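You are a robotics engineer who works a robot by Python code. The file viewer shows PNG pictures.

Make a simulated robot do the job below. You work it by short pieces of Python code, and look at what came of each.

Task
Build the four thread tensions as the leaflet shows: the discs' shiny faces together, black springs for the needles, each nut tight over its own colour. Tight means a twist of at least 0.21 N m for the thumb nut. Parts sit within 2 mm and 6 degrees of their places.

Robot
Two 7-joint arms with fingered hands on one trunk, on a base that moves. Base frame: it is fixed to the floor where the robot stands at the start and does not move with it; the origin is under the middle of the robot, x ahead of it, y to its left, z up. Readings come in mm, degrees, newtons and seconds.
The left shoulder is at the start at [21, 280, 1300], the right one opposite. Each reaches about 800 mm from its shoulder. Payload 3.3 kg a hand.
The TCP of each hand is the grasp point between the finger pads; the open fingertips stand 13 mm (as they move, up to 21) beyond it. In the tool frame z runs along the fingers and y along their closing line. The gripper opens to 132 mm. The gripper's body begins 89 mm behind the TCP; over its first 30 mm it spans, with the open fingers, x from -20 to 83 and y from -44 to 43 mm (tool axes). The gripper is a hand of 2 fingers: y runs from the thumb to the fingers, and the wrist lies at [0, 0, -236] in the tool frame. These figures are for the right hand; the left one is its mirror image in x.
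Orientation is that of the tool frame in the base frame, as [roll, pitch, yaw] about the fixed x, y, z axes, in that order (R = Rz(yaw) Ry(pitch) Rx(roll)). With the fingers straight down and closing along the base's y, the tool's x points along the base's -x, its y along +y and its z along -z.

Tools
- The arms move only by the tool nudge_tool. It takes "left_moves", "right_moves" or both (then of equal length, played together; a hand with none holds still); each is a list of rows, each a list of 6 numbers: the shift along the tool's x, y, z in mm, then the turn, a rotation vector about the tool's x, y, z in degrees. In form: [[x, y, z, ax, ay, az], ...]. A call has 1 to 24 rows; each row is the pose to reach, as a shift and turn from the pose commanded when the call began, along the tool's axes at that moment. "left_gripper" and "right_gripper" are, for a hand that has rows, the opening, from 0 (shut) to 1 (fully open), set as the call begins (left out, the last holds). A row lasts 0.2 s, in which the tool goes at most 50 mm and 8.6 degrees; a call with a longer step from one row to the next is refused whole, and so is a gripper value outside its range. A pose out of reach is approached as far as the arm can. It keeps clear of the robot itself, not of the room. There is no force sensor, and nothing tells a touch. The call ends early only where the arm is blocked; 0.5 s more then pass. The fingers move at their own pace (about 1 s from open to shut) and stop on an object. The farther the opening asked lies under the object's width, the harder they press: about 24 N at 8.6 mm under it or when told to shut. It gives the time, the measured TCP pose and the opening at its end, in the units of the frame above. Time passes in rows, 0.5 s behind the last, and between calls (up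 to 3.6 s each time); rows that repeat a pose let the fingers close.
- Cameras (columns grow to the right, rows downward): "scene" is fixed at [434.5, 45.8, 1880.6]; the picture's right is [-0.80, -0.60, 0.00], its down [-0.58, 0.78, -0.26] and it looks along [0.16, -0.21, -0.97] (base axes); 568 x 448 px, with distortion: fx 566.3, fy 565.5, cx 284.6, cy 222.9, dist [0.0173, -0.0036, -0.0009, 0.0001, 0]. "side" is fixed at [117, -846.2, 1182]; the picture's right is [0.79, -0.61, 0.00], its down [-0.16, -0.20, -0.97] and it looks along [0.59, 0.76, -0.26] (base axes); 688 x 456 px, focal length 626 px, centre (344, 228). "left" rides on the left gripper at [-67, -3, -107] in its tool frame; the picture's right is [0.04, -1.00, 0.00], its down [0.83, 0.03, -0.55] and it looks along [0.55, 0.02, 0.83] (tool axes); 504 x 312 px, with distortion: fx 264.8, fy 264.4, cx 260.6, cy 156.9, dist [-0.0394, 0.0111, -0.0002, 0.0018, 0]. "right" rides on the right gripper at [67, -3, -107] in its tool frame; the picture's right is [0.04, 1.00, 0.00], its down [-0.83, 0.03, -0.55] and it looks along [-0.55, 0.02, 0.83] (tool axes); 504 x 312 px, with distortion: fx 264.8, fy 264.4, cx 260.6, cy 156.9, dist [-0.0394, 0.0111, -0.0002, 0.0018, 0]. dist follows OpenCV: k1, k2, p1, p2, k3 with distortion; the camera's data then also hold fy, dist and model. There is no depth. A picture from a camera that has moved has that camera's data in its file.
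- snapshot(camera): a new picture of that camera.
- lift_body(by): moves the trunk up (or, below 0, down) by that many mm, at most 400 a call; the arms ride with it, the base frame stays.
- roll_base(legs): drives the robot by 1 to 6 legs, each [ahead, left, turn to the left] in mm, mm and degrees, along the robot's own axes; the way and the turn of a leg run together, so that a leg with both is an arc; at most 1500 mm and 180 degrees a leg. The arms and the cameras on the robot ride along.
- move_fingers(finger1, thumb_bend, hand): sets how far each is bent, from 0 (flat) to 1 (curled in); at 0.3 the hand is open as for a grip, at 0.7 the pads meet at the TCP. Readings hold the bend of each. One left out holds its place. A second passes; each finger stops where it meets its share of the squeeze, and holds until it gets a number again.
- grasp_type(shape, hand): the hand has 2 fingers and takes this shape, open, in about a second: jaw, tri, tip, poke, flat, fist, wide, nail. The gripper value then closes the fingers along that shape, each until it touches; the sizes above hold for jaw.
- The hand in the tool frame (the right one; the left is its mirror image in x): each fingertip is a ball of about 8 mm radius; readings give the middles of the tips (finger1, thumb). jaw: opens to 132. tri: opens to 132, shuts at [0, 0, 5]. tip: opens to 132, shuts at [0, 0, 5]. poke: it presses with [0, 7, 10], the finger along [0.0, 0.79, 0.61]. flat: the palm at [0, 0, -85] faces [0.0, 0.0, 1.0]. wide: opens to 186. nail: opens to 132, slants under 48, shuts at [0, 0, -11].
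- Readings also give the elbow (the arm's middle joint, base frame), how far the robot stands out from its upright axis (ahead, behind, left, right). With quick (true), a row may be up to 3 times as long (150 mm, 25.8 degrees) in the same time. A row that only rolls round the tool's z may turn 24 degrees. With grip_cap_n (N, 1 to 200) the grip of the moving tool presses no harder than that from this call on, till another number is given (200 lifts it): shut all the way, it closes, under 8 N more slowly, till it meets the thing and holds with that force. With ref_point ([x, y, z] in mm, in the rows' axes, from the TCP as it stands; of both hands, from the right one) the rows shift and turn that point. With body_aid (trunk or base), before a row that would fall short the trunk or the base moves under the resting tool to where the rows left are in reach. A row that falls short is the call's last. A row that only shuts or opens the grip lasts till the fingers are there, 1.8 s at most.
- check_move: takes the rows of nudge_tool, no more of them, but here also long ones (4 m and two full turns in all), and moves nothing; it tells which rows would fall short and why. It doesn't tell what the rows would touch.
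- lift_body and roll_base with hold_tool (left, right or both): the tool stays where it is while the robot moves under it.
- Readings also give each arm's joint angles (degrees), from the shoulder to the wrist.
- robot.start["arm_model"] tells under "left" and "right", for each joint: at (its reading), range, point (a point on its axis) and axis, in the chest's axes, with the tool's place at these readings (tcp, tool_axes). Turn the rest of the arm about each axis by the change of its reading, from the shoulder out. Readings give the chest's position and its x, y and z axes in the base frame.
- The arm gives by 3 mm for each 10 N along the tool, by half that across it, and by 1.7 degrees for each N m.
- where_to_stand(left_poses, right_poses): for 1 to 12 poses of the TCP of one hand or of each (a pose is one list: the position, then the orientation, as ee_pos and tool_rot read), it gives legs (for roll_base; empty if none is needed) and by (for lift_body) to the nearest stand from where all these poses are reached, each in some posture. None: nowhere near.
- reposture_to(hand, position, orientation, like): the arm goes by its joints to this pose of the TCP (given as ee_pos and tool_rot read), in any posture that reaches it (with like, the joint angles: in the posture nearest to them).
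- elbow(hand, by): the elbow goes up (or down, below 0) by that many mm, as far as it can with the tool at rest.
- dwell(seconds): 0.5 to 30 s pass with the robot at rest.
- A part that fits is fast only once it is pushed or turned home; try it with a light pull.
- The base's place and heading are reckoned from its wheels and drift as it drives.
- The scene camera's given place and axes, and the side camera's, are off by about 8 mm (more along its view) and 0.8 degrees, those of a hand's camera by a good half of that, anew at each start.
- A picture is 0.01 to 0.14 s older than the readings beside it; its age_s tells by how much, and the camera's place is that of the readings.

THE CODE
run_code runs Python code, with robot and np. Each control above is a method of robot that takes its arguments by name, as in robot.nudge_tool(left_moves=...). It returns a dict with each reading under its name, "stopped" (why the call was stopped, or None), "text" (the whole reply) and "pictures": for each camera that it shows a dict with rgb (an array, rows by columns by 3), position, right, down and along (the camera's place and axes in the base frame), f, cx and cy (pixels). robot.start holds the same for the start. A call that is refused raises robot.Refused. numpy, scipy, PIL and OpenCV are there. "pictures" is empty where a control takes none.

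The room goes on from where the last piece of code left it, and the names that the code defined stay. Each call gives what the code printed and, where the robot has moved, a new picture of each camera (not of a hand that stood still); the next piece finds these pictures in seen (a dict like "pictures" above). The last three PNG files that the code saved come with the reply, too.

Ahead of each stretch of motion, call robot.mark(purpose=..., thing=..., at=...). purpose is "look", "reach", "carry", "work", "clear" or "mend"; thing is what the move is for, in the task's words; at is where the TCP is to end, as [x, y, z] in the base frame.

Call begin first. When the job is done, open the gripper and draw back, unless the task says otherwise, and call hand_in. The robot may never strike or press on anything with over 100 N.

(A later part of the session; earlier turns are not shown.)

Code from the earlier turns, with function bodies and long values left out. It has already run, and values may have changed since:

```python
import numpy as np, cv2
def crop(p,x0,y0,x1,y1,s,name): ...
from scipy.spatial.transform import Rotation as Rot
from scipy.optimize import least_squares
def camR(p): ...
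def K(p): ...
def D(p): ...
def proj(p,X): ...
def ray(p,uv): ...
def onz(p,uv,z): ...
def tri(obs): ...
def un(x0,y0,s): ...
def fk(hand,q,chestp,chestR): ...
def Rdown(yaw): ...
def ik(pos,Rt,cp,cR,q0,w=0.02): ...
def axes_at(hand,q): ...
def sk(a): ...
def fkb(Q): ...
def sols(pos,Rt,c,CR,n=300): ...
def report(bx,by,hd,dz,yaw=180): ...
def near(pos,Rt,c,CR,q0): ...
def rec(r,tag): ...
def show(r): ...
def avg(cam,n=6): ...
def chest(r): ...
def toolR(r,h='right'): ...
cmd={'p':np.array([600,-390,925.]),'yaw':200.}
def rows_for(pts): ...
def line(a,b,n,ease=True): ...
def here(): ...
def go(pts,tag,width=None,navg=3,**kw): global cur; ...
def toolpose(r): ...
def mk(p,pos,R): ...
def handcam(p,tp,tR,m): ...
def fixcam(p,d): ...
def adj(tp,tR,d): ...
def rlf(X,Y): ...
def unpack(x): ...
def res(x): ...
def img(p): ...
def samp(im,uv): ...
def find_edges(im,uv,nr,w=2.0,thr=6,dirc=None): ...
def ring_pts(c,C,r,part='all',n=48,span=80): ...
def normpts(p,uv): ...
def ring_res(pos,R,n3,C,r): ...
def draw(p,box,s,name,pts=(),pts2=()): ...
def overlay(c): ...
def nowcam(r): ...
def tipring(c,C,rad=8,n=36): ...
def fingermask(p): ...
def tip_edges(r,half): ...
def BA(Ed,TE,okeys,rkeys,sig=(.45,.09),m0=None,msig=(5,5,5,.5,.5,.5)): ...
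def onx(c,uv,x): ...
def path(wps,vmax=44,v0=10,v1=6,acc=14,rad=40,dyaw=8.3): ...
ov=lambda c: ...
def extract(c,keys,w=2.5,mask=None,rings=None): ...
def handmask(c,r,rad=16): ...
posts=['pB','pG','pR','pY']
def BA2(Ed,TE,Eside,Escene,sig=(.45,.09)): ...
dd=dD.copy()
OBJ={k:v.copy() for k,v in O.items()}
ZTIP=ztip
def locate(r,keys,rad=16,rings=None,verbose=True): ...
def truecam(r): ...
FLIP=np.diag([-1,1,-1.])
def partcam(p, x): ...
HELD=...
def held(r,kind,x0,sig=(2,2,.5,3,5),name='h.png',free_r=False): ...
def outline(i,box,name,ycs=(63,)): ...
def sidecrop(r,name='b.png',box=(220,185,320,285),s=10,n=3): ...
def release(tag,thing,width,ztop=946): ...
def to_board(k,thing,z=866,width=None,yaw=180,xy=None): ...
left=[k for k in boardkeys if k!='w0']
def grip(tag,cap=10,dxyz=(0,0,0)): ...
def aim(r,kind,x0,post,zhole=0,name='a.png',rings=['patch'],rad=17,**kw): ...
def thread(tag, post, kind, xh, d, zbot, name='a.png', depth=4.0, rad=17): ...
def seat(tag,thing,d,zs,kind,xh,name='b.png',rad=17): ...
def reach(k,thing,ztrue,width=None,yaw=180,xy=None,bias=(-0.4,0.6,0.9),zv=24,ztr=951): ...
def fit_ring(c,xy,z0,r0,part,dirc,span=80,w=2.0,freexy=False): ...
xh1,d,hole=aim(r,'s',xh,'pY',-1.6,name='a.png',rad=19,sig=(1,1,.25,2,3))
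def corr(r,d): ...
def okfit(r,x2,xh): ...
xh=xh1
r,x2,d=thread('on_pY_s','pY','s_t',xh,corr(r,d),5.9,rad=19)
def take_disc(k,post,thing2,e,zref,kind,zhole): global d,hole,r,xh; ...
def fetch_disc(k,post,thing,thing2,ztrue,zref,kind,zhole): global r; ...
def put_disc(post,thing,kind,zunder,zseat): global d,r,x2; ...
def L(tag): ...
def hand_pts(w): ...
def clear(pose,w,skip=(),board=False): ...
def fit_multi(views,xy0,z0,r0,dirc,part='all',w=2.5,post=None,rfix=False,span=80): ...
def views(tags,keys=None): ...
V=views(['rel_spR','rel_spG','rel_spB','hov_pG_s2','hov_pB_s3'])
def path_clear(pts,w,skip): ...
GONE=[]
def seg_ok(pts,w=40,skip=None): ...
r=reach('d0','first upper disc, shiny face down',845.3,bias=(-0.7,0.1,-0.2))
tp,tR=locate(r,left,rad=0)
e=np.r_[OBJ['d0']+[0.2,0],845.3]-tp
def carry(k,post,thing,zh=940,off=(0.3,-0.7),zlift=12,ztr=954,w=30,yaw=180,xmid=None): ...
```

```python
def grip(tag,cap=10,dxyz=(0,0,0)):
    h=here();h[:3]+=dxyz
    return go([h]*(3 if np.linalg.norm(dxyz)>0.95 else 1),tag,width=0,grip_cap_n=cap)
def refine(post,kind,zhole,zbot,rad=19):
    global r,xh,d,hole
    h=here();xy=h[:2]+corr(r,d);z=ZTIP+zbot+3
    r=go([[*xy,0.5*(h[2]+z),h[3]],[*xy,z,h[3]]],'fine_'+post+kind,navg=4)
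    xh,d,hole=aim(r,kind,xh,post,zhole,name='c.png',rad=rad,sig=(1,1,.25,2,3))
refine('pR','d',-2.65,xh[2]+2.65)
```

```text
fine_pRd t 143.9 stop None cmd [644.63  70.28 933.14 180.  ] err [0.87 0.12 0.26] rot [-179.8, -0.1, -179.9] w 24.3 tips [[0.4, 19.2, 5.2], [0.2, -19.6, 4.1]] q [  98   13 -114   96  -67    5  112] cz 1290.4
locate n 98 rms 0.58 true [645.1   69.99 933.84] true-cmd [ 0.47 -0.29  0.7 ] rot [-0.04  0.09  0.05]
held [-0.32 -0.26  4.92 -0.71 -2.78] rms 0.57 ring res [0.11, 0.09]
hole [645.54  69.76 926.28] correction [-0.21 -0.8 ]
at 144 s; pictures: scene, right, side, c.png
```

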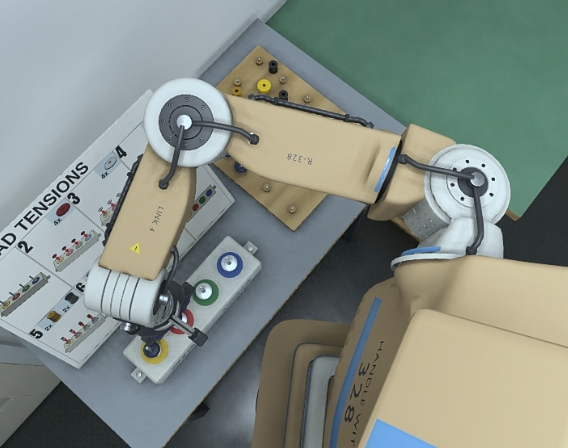

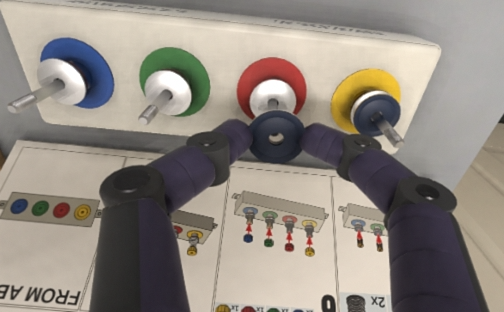

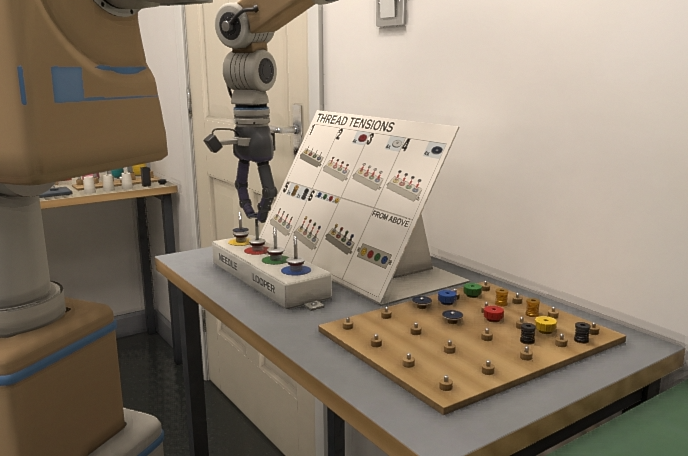

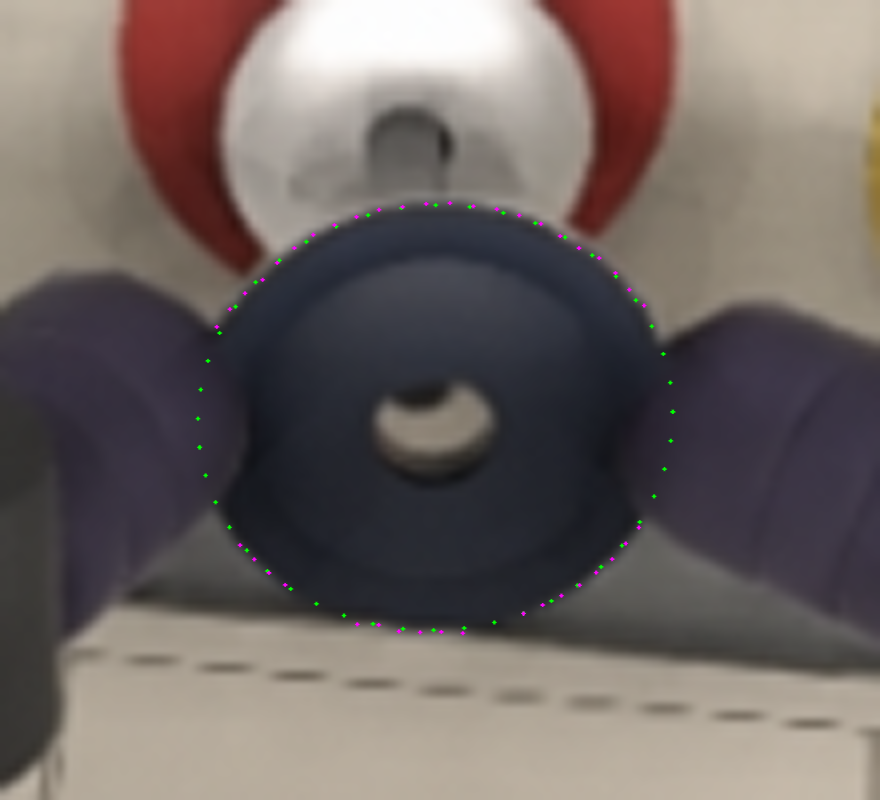

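```python
def corr(r,d):
    b=r['true'][0][:2]-r['cmd'][:2];return d+b-(0.4*b+[-0.12,-0.03])+[0.2,0]
def thread(tag,post,kind,xh,d,zbot,name='a.png',depth=4.0,rad=17):
    h=here();xy=h[:2]+d;zc=ZTIP+zbot
    zs=[z for z in (max(zc+4,(h[2]+zc+2)/2),zc+1.5,zc-1,zc-depth) if z<h[2]]
    r=go([[*xy,z,h[3]] for z in zs],tag)
    tp,tR=locate(r,posts,rings=['patch'],rad=rad);x2=held(r,kind,xh,sig=(2,2,.4,3,5),name=name)
    hole=tp+tR@x2[:3];print('shift in hand',x2-xh,'off post',hole[:2]-OBJ[post])
    return r,x2,OBJ[post]-hole[:2]
put_disc('pR','upper disc onto the lower disc, red post','d',2.65,885.0)
GONE.append('d2')
fetch_disc('d2','pG','third upper disc, shiny face down','upper disc to the green post',845.4,840.77,'d',-2.65)
```

```text
on_pRd t 144.8 stop None cmd [645.02  69.34 926.13 180.  ] err [0.48 0.56 1.17] rot [-179.8, -0.1, -179.9] w 24.2 tips [[0.4, 19.2, 5.2], [0.2, -19.6, 4.1]] q [  97   13 -115   95  -66    4  112] cz 1290.4
locate n 95 rms 0.60 true [644.64  69.22 926.63] true-cmd [-0.38 -0.12  0.5 ] rot [-0.07  0.11  0.05]
held [-0.59 -0.28  4.94 -0.91 -6.1 ] rms 0.73 ring res [0.08, 0.08]
shift in hand [-0.27 -0.02  0.02 -0.2  -3.32] off post [-0.1  -0.03]
seat_dpR t 146.1 stop None cmd [645.23  69.36 892.67 180.  ] err [ 0.57 -0.06  0.33] rot [-179.8, -0.1, -179.9] w 23.1 tips [[0.4, 19.2, 5.2], [0.2, -19.6, 4.1]] q [  92   12 -118   91  -63    1  109] cz 1296.8
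locate n 77 rms 0.56 true [645.17  69.22 893.53] true-cmd [-0.06 -0.14  0.86] rot [-0.15  0.13  0.07]
held [-0.5   0.33  5.27  1.83 -3.  ] rms 0.67 ring res [0.09, 0.08]
part at [645.66  69.54 888.26]
rel_dpR t 148.3 stop None cmd [645.23  69.36 946.   180.  ] err [-0.03 -0.36 -0.7 ] rot [-179.9, -0.1, -179.9] w 40.2 tips [[0.1, 27.8, 4.9], [-0.1, -28.2, 4.4]] q [  98   14 -113   96  -68    5  112] cz 1296.8
clearance (9.1, 'd3', (np.float64(742.0), np.float64(-300.0), np.float64(846.0), np.float64(180.0)))
at_d2 t 152.5 stop None cmd [ 741.69 -300.    845.5   180.  ] err [-0.49 -1.    0.8 ] rot [-179.9, -0.1, -179.9] w 40.2 tips [[0.1, 27.8, 4.9], [-0.1, -28.2, 4.4]] q [  88   74 -125   96  -53   -4   50] cz 1292.0
locate n 31 rms 0.86 true [ 740.97 -300.9   844.44] true-cmd [-0.72 -0.9  -1.06] rot [0.02 0.14 0.09]
to go [0.22 1.1  0.96]
grip_d2 t 153.5 stop None cmd [ 741.85 -299.23  846.17  180.  ] err [-0.55 -0.57 -0.27] rot [-179.9, -0.1, -179.9] w 25.0 tips [[0.3, 20.2, 5.1], [-0.1, -20.9, 4.9]] q [  88   74 -125   96  -54   -4   50] cz 1292.0
locate n 4 rms 0.84 true [ 741.32 -299.32  845.87] true-cmd [-0.53 -0.09 -0.3 ] rot [-0.09  0.1   0.1 ]
held [-0.13 -0.05  5.25 -0.45 -0.75] rms 0.73 ring res [0.12, 0.05]
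clearance (13.0, 'd3', (np.float64(742.0), np.float64(-299.0), np.float64(847.0), np.float64(180.0)))
hov_pG_d2 t 157.1 stop None cmd [641.73   2.83 937.   180.  ] err [0.17 0.57 0.7 ] rot [-179.9, -0.1, -179.9] w 17.7 tips [[1.1, 11.4, 3.4], [-0.2, -15.8, 3.7]] q [  98   26 -113  112  -69   -1  114] cz 1292.6
locate n 101 rms 0.65 true [641.     2.77 938.04] true-cmd [-0.73 -0.06  1.04] rot [-0.05  0.12  0.02]
held [  0.59  -0.84   5.29 -10.5   -2.59] rms 1.74 ring res [0.18, 0.08]
hole [640.51   2.41 930.15] correction [0.94 0.7 ]
at 157 s; pictures: scene, right, side, a.png, b.png, c.png
```

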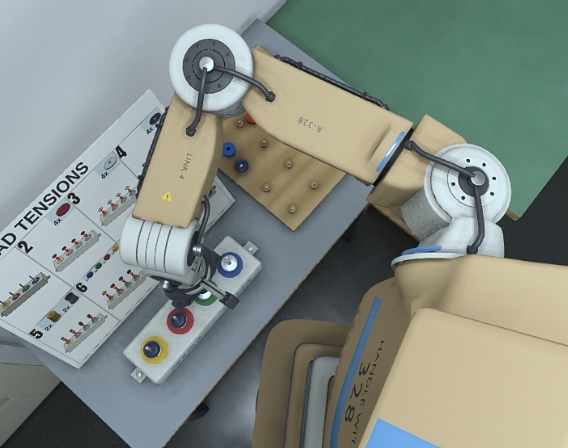

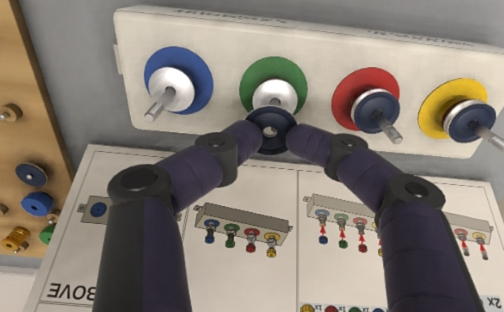

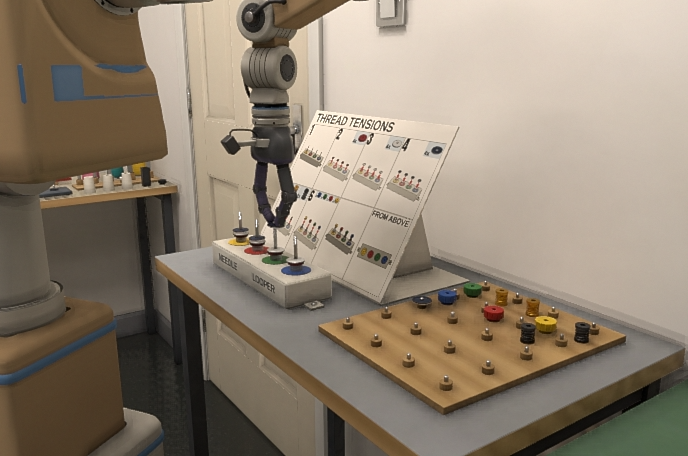

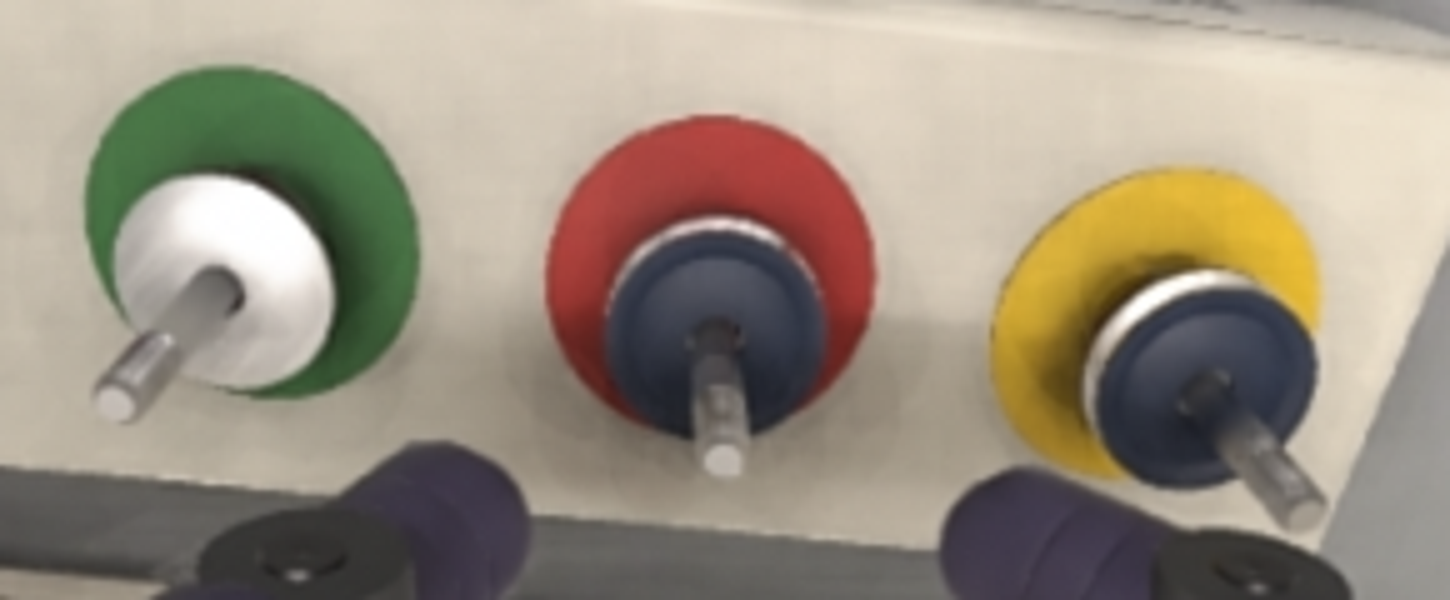

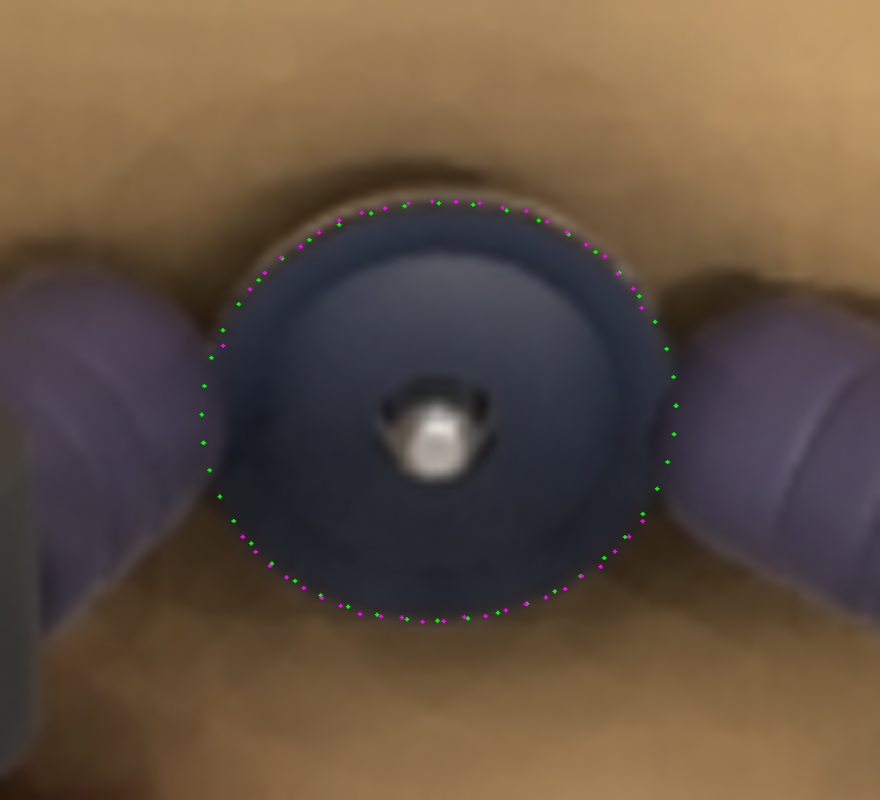

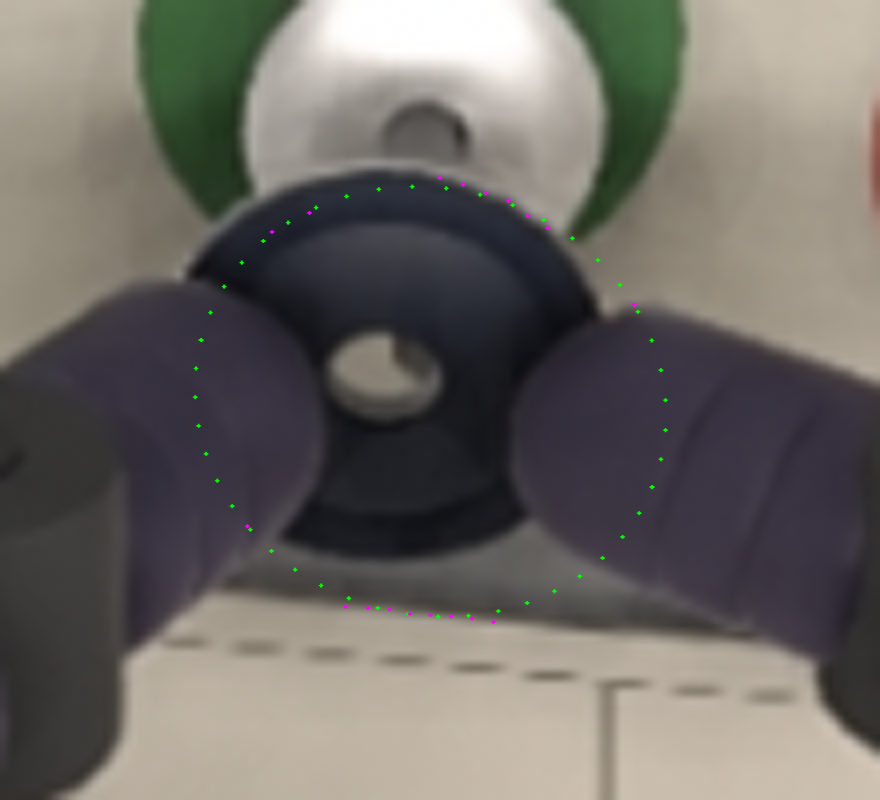

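```python
r['pictures']['right']=avg('right',8)
HELD['d_x']=[(0,14.41,'far',36,(1,.7,0),.19),(0,14.41,'near',58,(1,.7,0),.19),(0.9,3.6,'near',75,(-1,-1,-1),0),(-1.8,3.6,'far',60,(-1,-1,-1),0)]
xa=held(r,'d_x',[-1,-3,13,0,0],sig=(4,4,5,10,10),name='a.png')
xa=held(r,'d_x',xa,sig=(4,4,5,10,10),name='a.png')
print('reference, earlier disc',held(L('fine_pRd'),'d_x',[-.3,-.3,4.9,0,-2],sig=(4,4,5,10,10),name=None))
tp,tR=locate(r,posts,rings=['patch'],rad=20);print(tp+tR@xa[:3],OBJ['pG'])
r['pictures']['side']=avg('side',12);cs=fixcam(r['pictures']['side'],dd)
Rp=tR@Rot.from_rotvec(np.radians([xa[3],xa[4],0])).as_matrix()@FLIP
th=np.linspace(0,2*np.pi,30);ring=(tp+tR@xa[:3])+14.4*np.c_[np.cos(th),np.sin(th),0*th]@Rp.T
im=dict(cs);im['rgb']=np.clip(255*(cs['f32']/230)**0.6,0,255).astype(np.uint8)
draw(im,(250,200,300,250),20,'b.png',[proj(cs,ring)],[proj(cs,np.r_[OBJ['pG'],ZTIP])]);draw(im,(250,200,300,250),20,'c.png')
```

```text
held [-2.1  -2.92 14.77 -3.3   1.32] rms 1.05 ring res [0.11, 0.1, 0.1, 0.3]
held [-2.16 -2.93 14.87 -3.13  1.15] rms 1.10 ring res [0.1, 0.1, 0.1, 0.32]
held [-0.62 -0.3   5.48  0.48 -3.86] rms 0.68 ring res [0.14, 0.07, 0.06, -0.3]
reference, earlier disc [-0.62 -0.3   5.48  0.48 -3.86]
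locate n 101 rms 0.65 true [641.     2.77 938.04] true-cmd [-0.73 -0.06  1.04] rot [-0.05  0.12  0.02]
[643.13  -0.17 923.16] [641.45   3.11]
at 157 s; pictures: a.png, b.png, c.png
```

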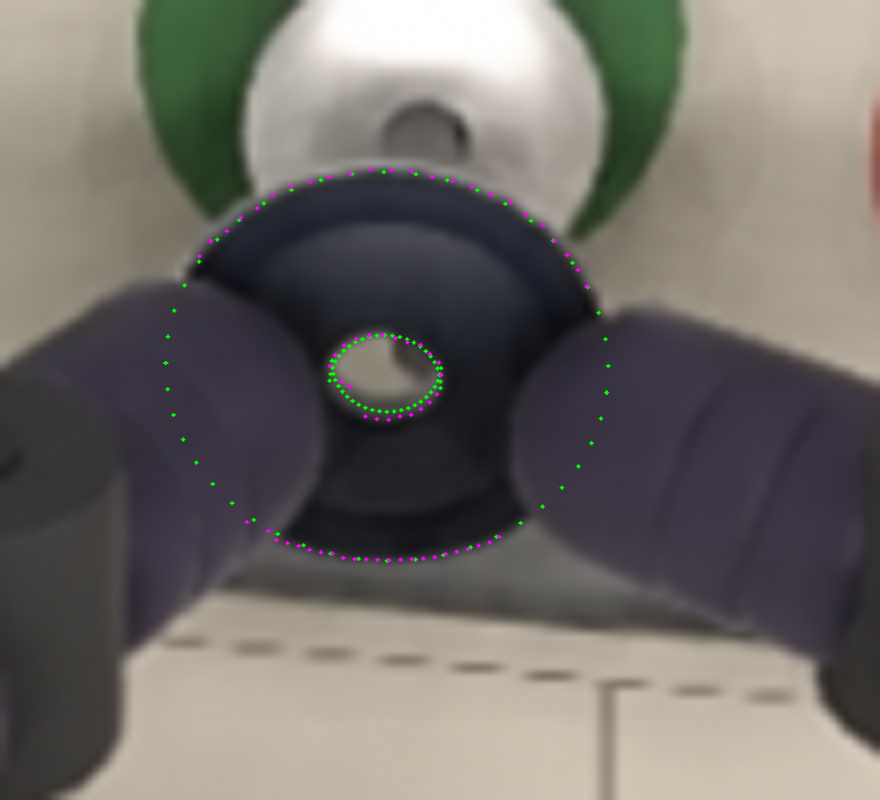

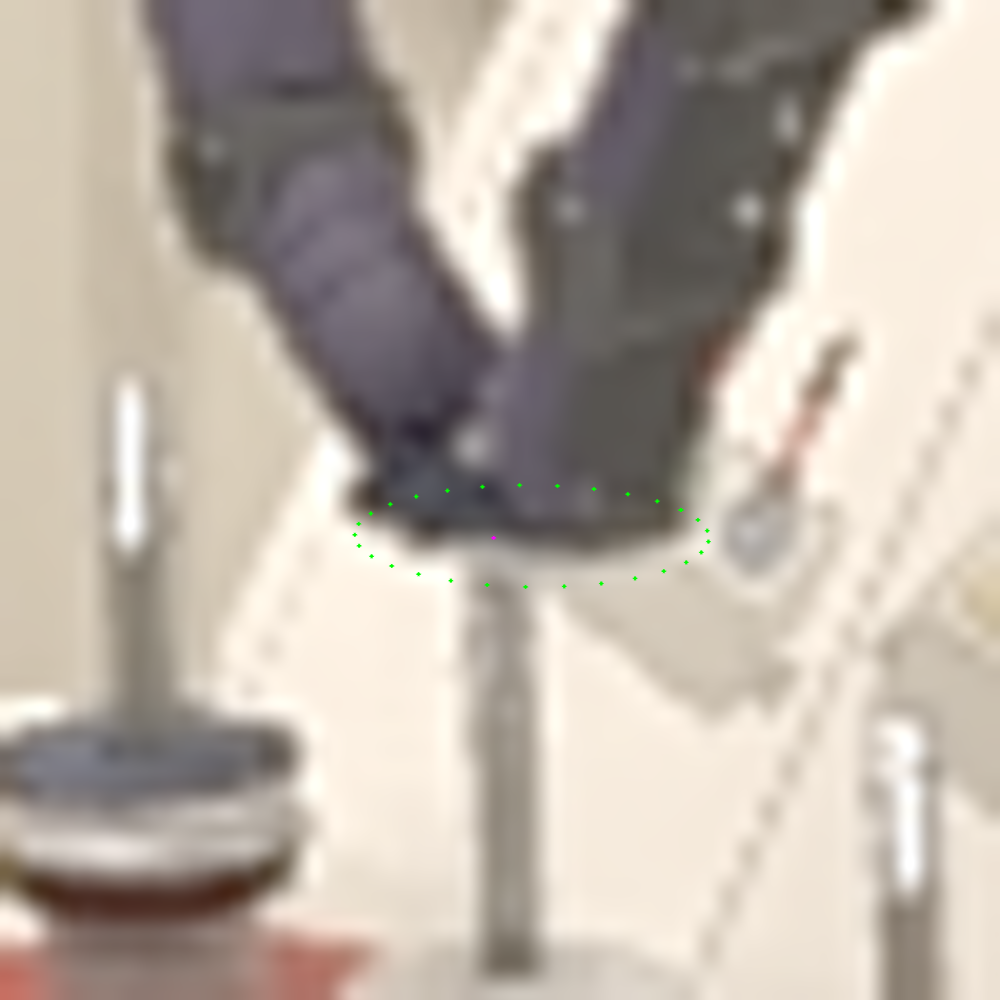

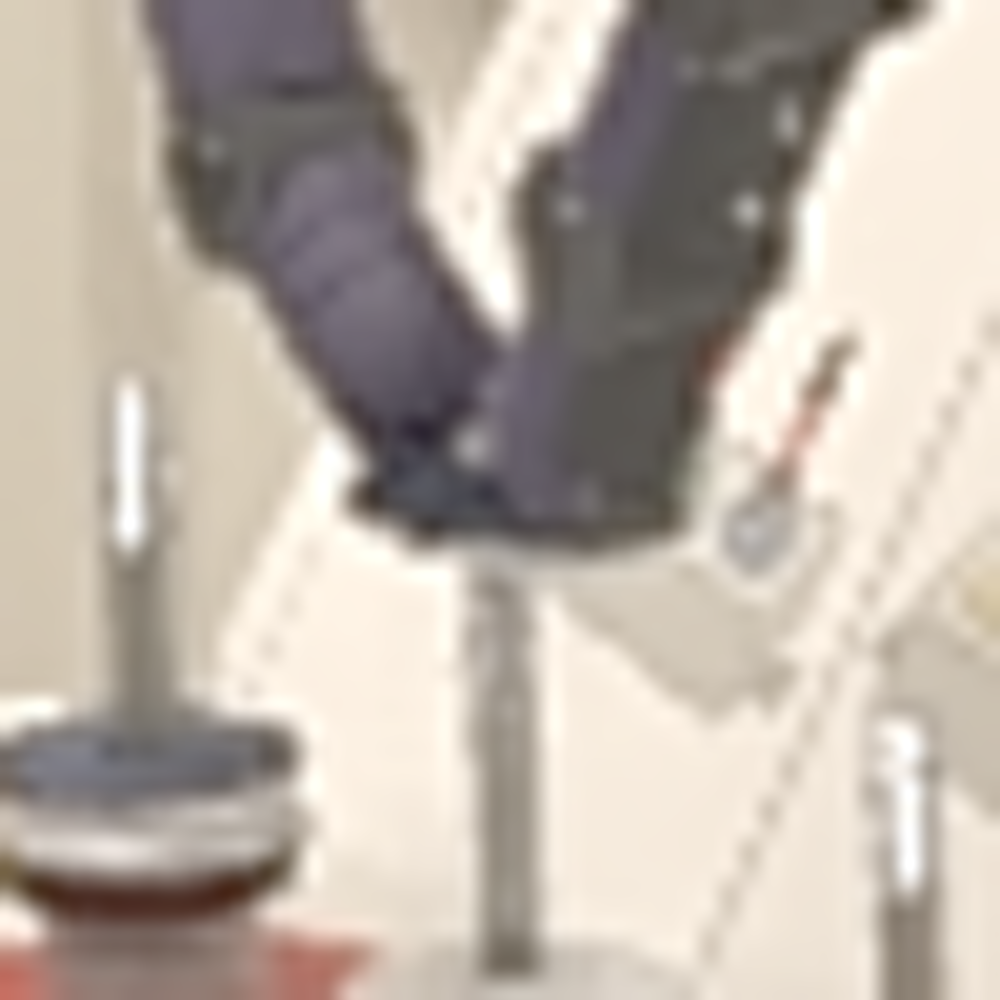

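```python
h=here()
robot.mark(purpose='mend',thing='slipped upper disc onto the green post',at=[h[0]-0.5,h[1]+3.3,935])
r=go([[h[0]-0.3,h[1]+1.8,937.3,180],[h[0]-0.5,h[1]+3.3,937.3,180],[h[0]-0.5,h[1]+3.3,936.3,180],[h[0]-0.5,h[1]+3.3,935,180]],'mend_d2',navg=5)
tp,tR=locate(r,posts,rings=['patch'],rad=20)
xb=held(r,'d_x',[-1,-3,13,0,0],sig=(4,4,1.5,10,10),name='a.png');print(tp+tR@xb[:3],OBJ['pG'])
def sidezoom(r,box,name='b.png',s=20,n=6):
    r['pictures']['side']=avg('side',n);cs=fixcam(r['pictures']['side'],dd);im=dict(cs);im['rgb']=np.clip(255*(cs['f32']/245)**0.65,0,255).astype(np.uint8);draw(im,box,s,name)
sidezoom(r,(245,205,305,270),s=16)
```

```text
mend_d2 t 158.1 stop None cmd [641.23   6.13 935.   180.  ] err [-0.63  0.07  1.8 ] rot [-179.9, -0.1, -179.9] w 17.6 tips [[1.1, 11.4, 3.4], [-0.2, -15.8, 3.7]] q [  98   25 -113  111  -69   -1  114] cz 1292.6
locate n 97 rms 0.63 true [640.53   5.76 936.04] true-cmd [-0.69 -0.37  1.04] rot [-0.05  0.09  0.02]
held [-1.53 -3.17 13.48 -1.8   2.07] rms 1.04 ring res [0.07, 0.1, 0.08, 0.38]
[642.05   2.58 922.56] [641.45   3.11]
at 158 s; pictures: scene, right, side, a.png, b.png
```

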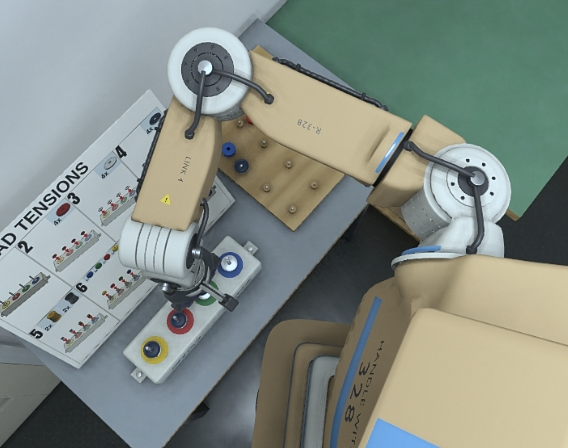

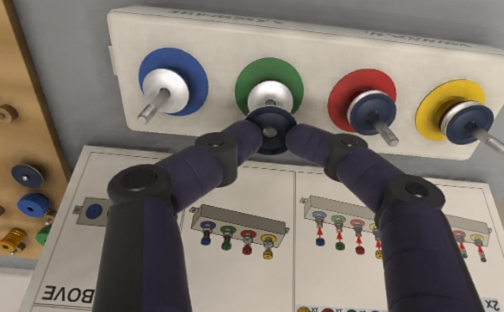

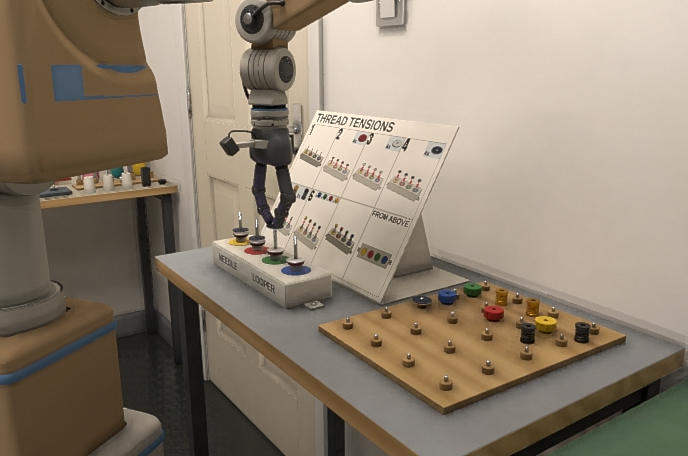

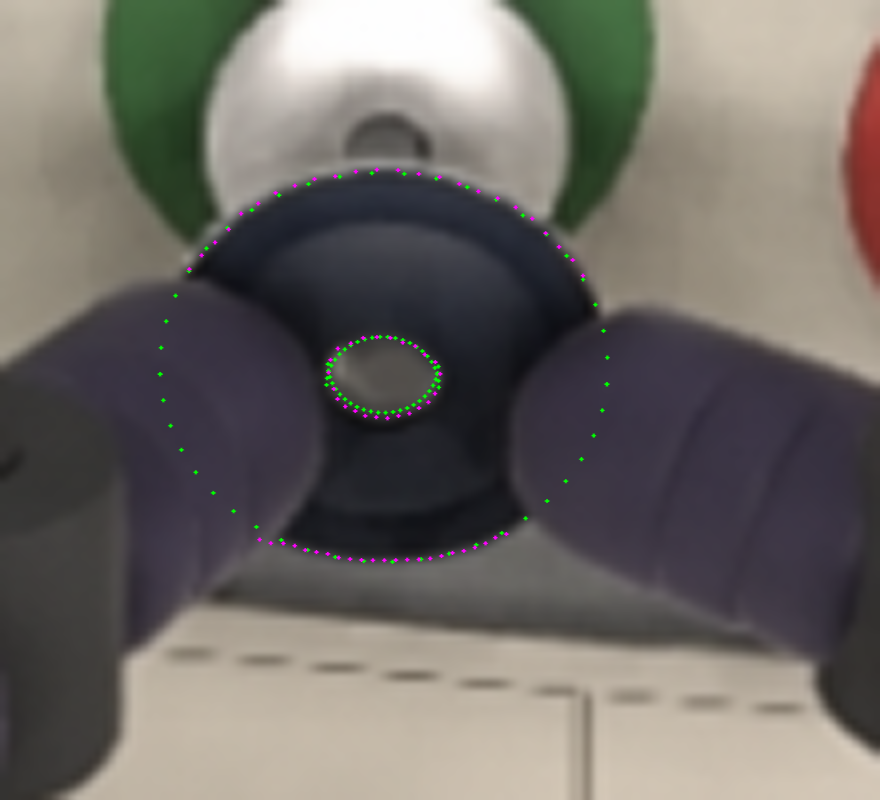

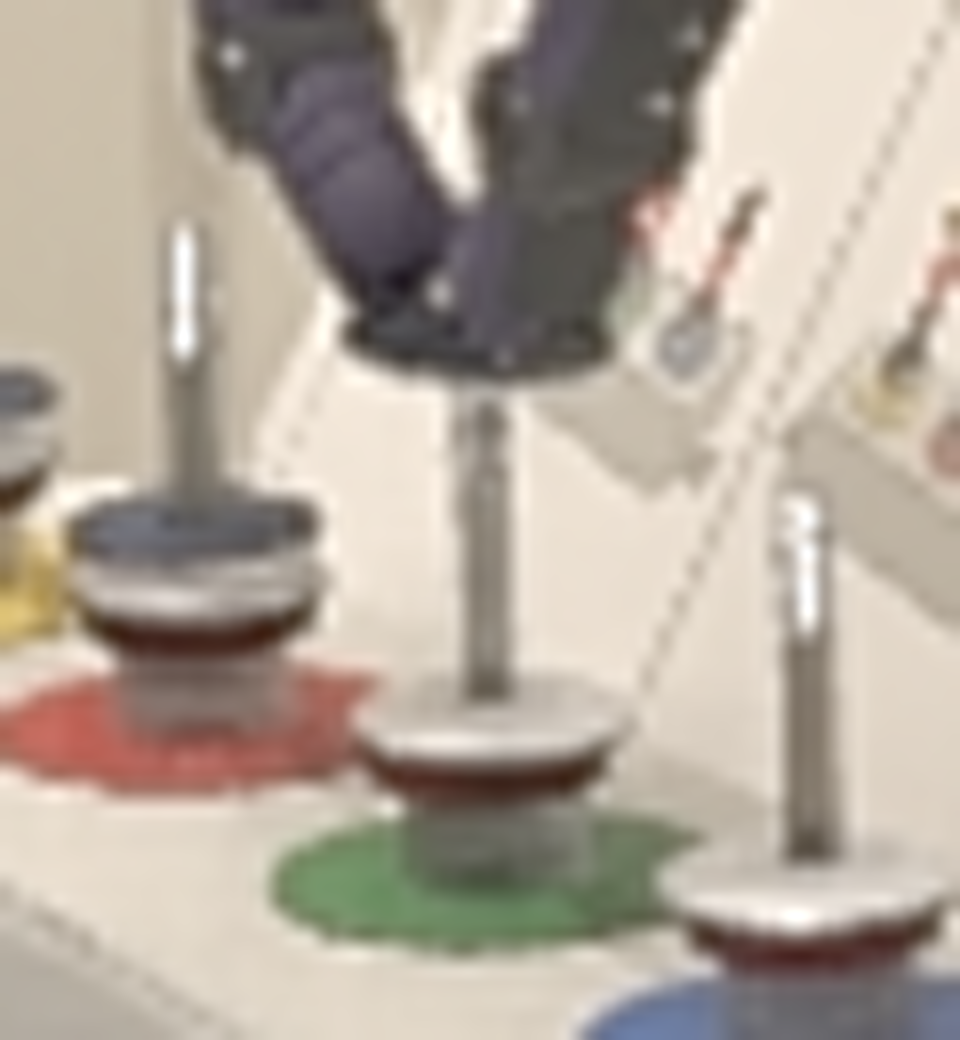

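```python
h=here();xy=h[:2]+[-0.2,0.3]
r=go([[*xy,z,180] for z in (933,930,926)],'mend_d2b')
tp,tR=locate(r,posts,rings=['patch'],rad=20)
HELD['d_y']=HELD['d_x'][:2]
xc=held(r,'d_y',xb,sig=(2,2,.7,4,6),name='a.png');print(tp+tR@xc[:3],OBJ['pG'])
sidezoom(r,(245,205,305,270),s=16)
```

```text
mend_d2b t 159.0 stop None cmd [641.03   6.43 926.   180.  ] err [0.87 0.67 0.4 ] rot [-179.8, -0.1, -179.9] w 17.6 tips [[1.1, 11.4, 3.4], [-0.2, -15.8, 3.7]] q [  96   25 -114  110  -68   -2  113] cz 1292.6
locate n 93 rms 0.64 true [640.72   6.02 925.75] true-cmd [-0.31 -0.41 -0.25] rot [-0.17  0.1   0.08]
held [-1.64 -3.15 13.83 -1.89  2.6 ] rms 0.59 ring res [0.14, 0.09]
[642.34   2.83 911.93] [641.45   3.11]
at 159 s; pictures: scene, right, side, a.png, b.png
```

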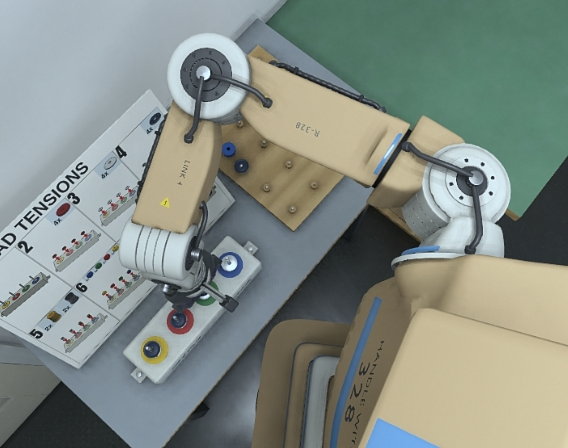

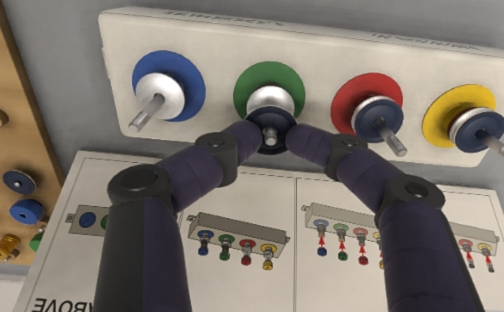

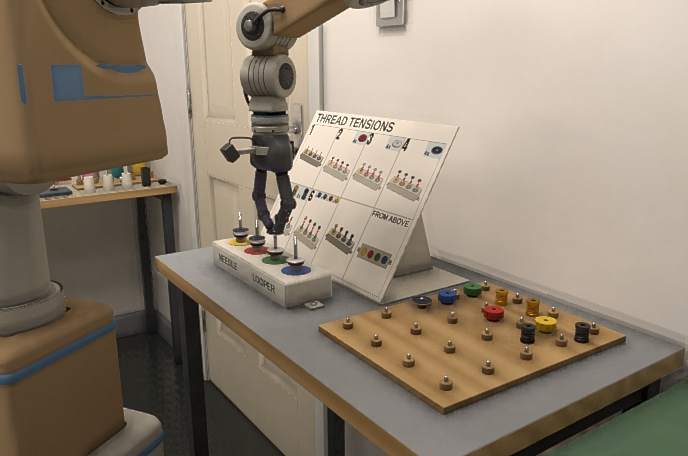

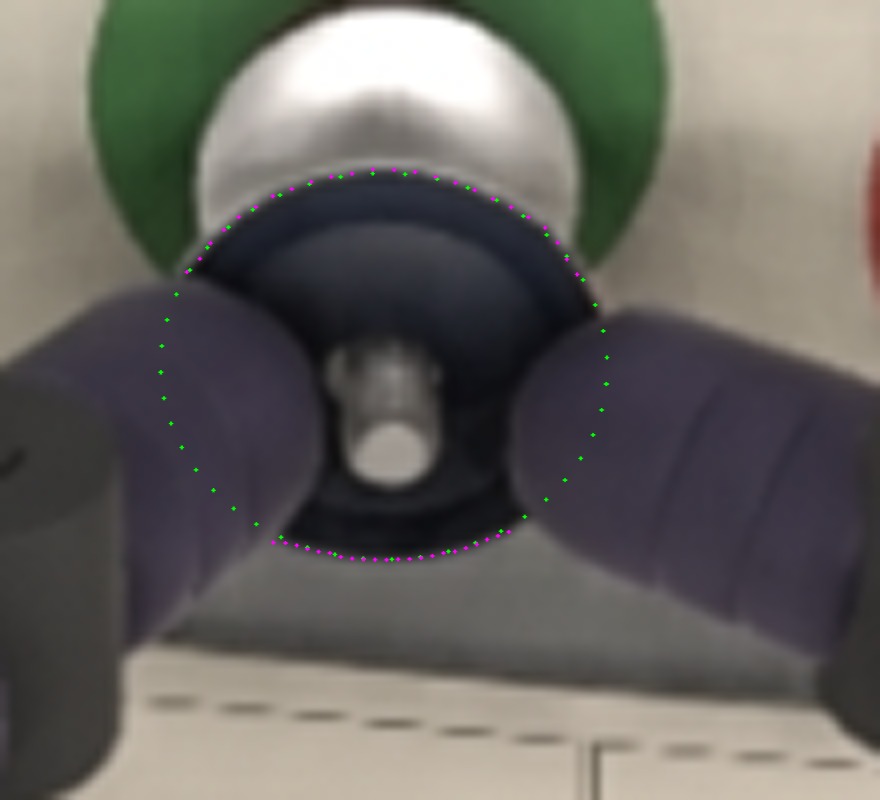

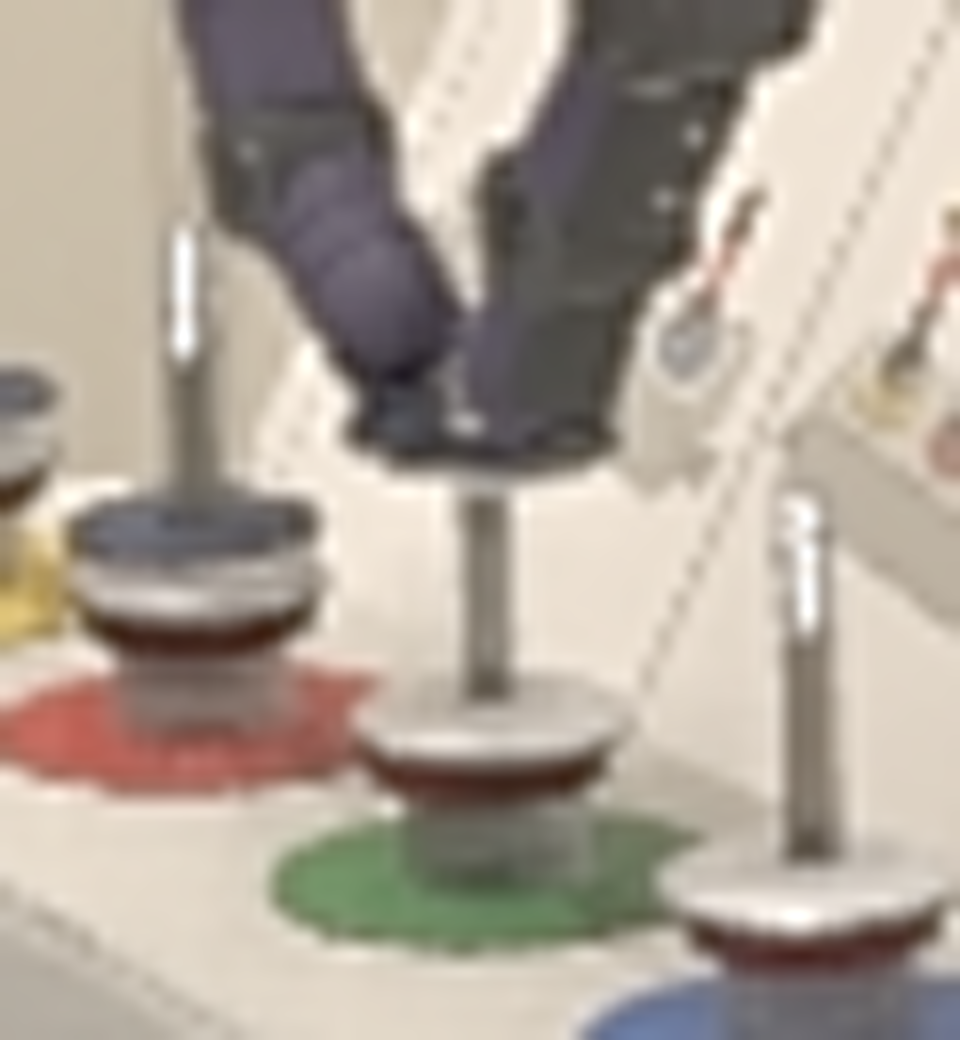

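```python
h=here();xy=h[:2]+[-0.3,0.1]
robot.mark(purpose='carry',thing='upper disc onto the lower disc, green post',at=[*xy,901])
r=go([[*xy,z,180] for z in (918,908,902.5,901)],'seat_dpG')
tp,tR=locate(r,posts,rings=['patch'],rad=20);xc=held(r,'d_y',xc,sig=(2,2,.7,4,6),name=None);print(tp+tR@xc[:3])
r=release('rel_dpG','upper disc on the green post',39)
crop(r['pictures']['right'],130,30,420,150,5,'a.png')
GONE.append('d3')
def reach2(k,thing,xy,z,yaw,wps,w,width=None,zv=24):
    x,y=xy;robot.mark(purpose='reach',thing=thing,at=[x,y,z])
    pts=path(wps+[[x,y,z+zv,yaw]],v1=16)+[np.array([x,y,z+q,yaw]) for q in (zv*0.5,zv*0.15,0)]
    seg_ok(pts,w)
    return go(pts,'at_'+k,width=width)
xy=OBJ['d3']+[0.9,0.3]
r=reach2('d3','fourth upper disc, shiny face down',xy,845.0,203,[[645,-100,954,186],[xy[0]-14,xy[1]+3,900,203]],40)
tp,tR=locate(r,left,rad=0);e=np.r_[OBJ['d3']+[0.2,0],844.8]-tp;print('to go',e)
print(held(r,'d_on',[0,0,4.1,0,0],sig=(2,2,1.5,.3,.3),name='b.png'))
```

```text
seat_dpG t 160.1 stop None cmd [640.73   6.53 901.   180.  ] err [ 0.67 -0.83 -0.7 ] rot [-179.8, -0.1, -179.9] w 17.5 tips [[0.5, 12.6, 4.1], [-0.2, -15.8, 3.7]] q [  92   24 -115  107  -66   -5  111] cz 1292.7
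locate n 78 rms 0.53 true [640.37   5.85 900.7 ] true-cmd [-0.36 -0.68 -0.3 ] rot [-0.05  0.17  0.12]
held [-2.03 -2.82 14.57 -0.79 -5.46] rms 0.72 ring res [0.15, 0.08]
[642.36   3.02 886.13]
rel_dpG t 162.1 stop None cmd [640.73   6.53 946.   180.  ] err [-1.23  0.77 -0.5 ] rot [-179.9, -0.1, -179.9] w 39.1 tips [[-0.4, 27.6, 5.1], [0.1, -28.1, 5.6]] q [  98   25 -112  111  -70    0  114] cz 1296.7
clearance (9.2, 'nB', (np.float64(747.0), np.float64(-234.0), np.float64(845.0), np.float64(203.0)))
at_d3 t 165.8 stop None cmd [ 747.21 -233.83  845.    203.  ] err [-0.11 -0.27  0.4 ] rot [180.0, 0.1, -157.1] w 39.1 tips [[-0.4, 27.6, 5.1], [0.1, -28.1, 5.6]] q [  89   64 -125   97  -54   -5   38] cz 1292.5
locate n 25 rms 0.47 true [ 746.96 -233.83  844.58] true-cmd [-0.25 -0.   -0.42] rot [ 0.13 -0.1  -0.13]
to go [-0.45 -0.3   0.22]
held [ 0.76 -0.04  3.78  0.06 -0.13] rms 0.48 ring res [0.12, 0.09]
[ 0.76 -0.04  3.78  0.06 -0.13]
at 166 s; pictures: scene, right, side, a.png, b.png
```

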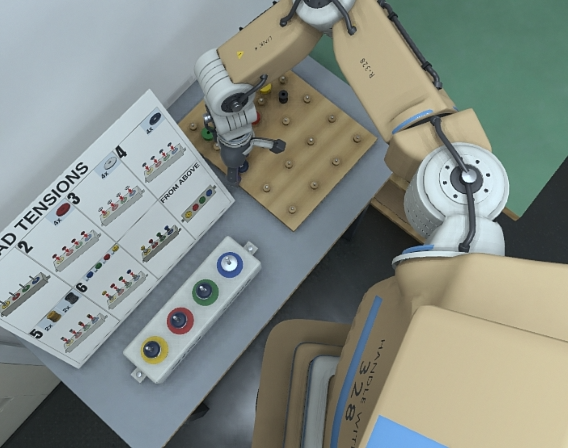

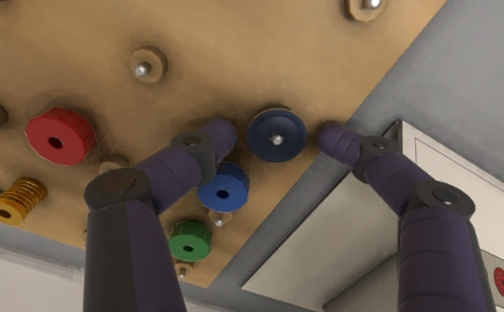

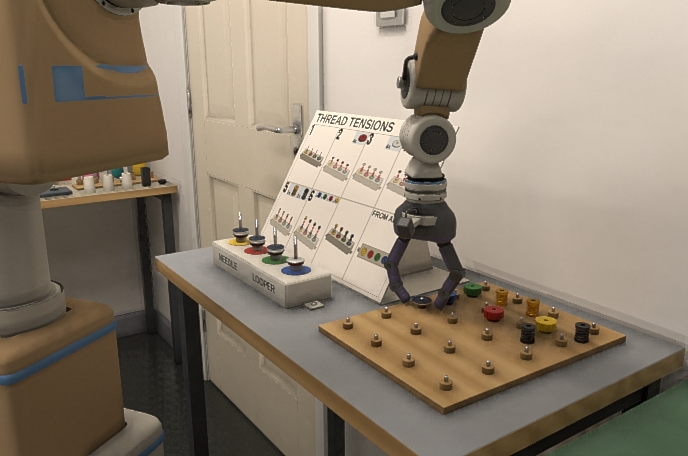

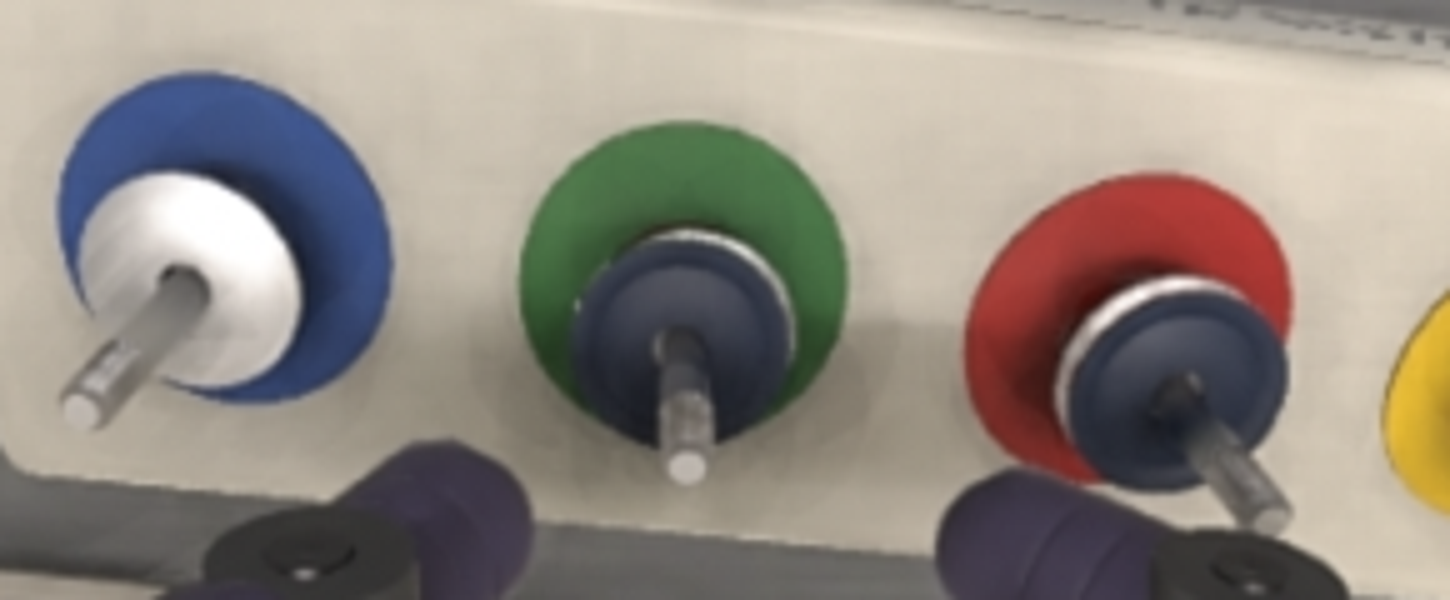

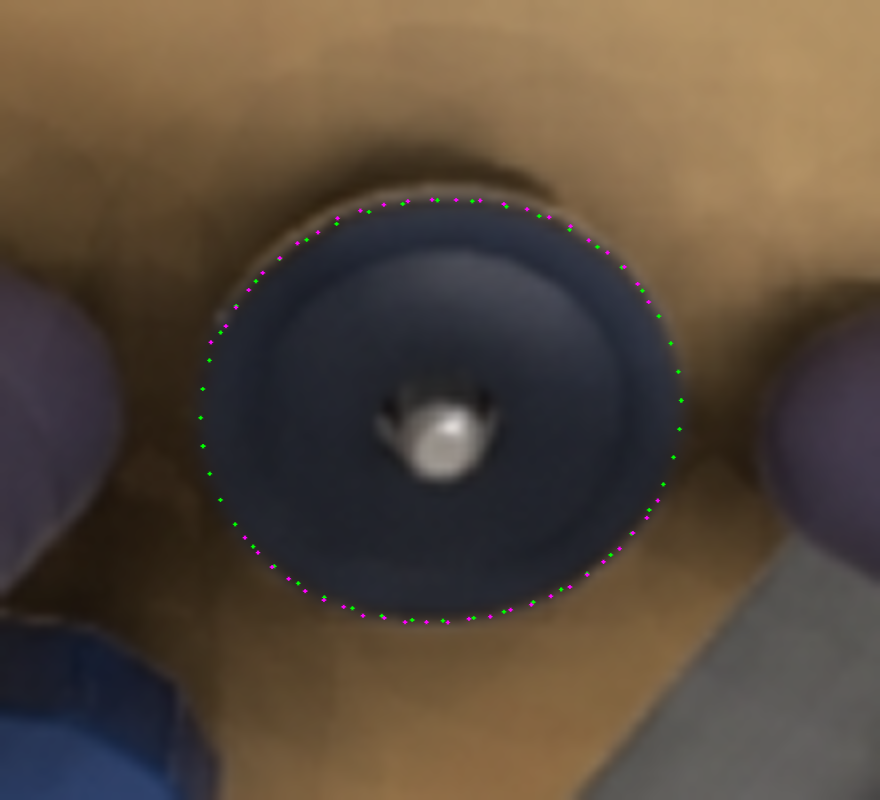

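```python
r=grip('grip_d3',cap=9,dxyz=(-0.45,-0.2,0));left.remove('d3')
xh=held(r,'d_on',[0.,0.,3.9,0,0],name='b.png')
assert 20<r['right_width']<31 and abs(xh[0])<2.5 and abs(xh[4])<8
r=carry('d3','pB','upper disc to the blue post',zh=938,off=(0.5+xh[0],-0.5*xh[1]))
xh,d,hole=aim(r,'d',xh,'pB',-2.65,name='c.png',rad=19,sig=(1,1,.25,2,3))
```

```text
grip_d3 t 166.9 stop None cmd [ 746.76 -234.03  845.    203.  ] err [ 0.04 -0.77  1.1 ] rot [180.0, 0.1, -157.1] w 25.3 tips [[0.5, 20.5, 4.9], [-0.3, -19.4, 4.9]] q [  89   64 -125   97  -54   -5   38] cz 1292.5
held [-1.1   1.06  4.11 -0.01  0.04] rms 0.43 ring res [0.11, 0.08]
clearance (9.6, 'nB', (np.float64(747.0), np.float64(-234.0), np.float64(846.0), np.float64(203.0)))
hov_pB_d3 t 170.0 stop None cmd [636.92 -63.18 938.   180.  ] err [ 0.48 -1.82 -0.6 ] rot [-180.0, -0.1, 180.0] w 24.2 tips [[0.2, 20.3, 5.1], [-0.3, -19.4, 4.9]] q [  96   39 -112  124  -72   -6  112] cz 1295.2
locate n 71 rms 0.48 true [636.74 -64.11 937.81] true-cmd [-0.18 -0.92 -0.19] rot [-0.1   0.1  -0.08]
held [-1.06  1.27  4.05 -0.8  -0.03] rms 0.52 ring res [0.12, 0.1]
hole [637.79 -62.82 931.11] correction [-0.27  0.16]
at 170 s; pictures: scene, right, side, b.png, c.png
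```

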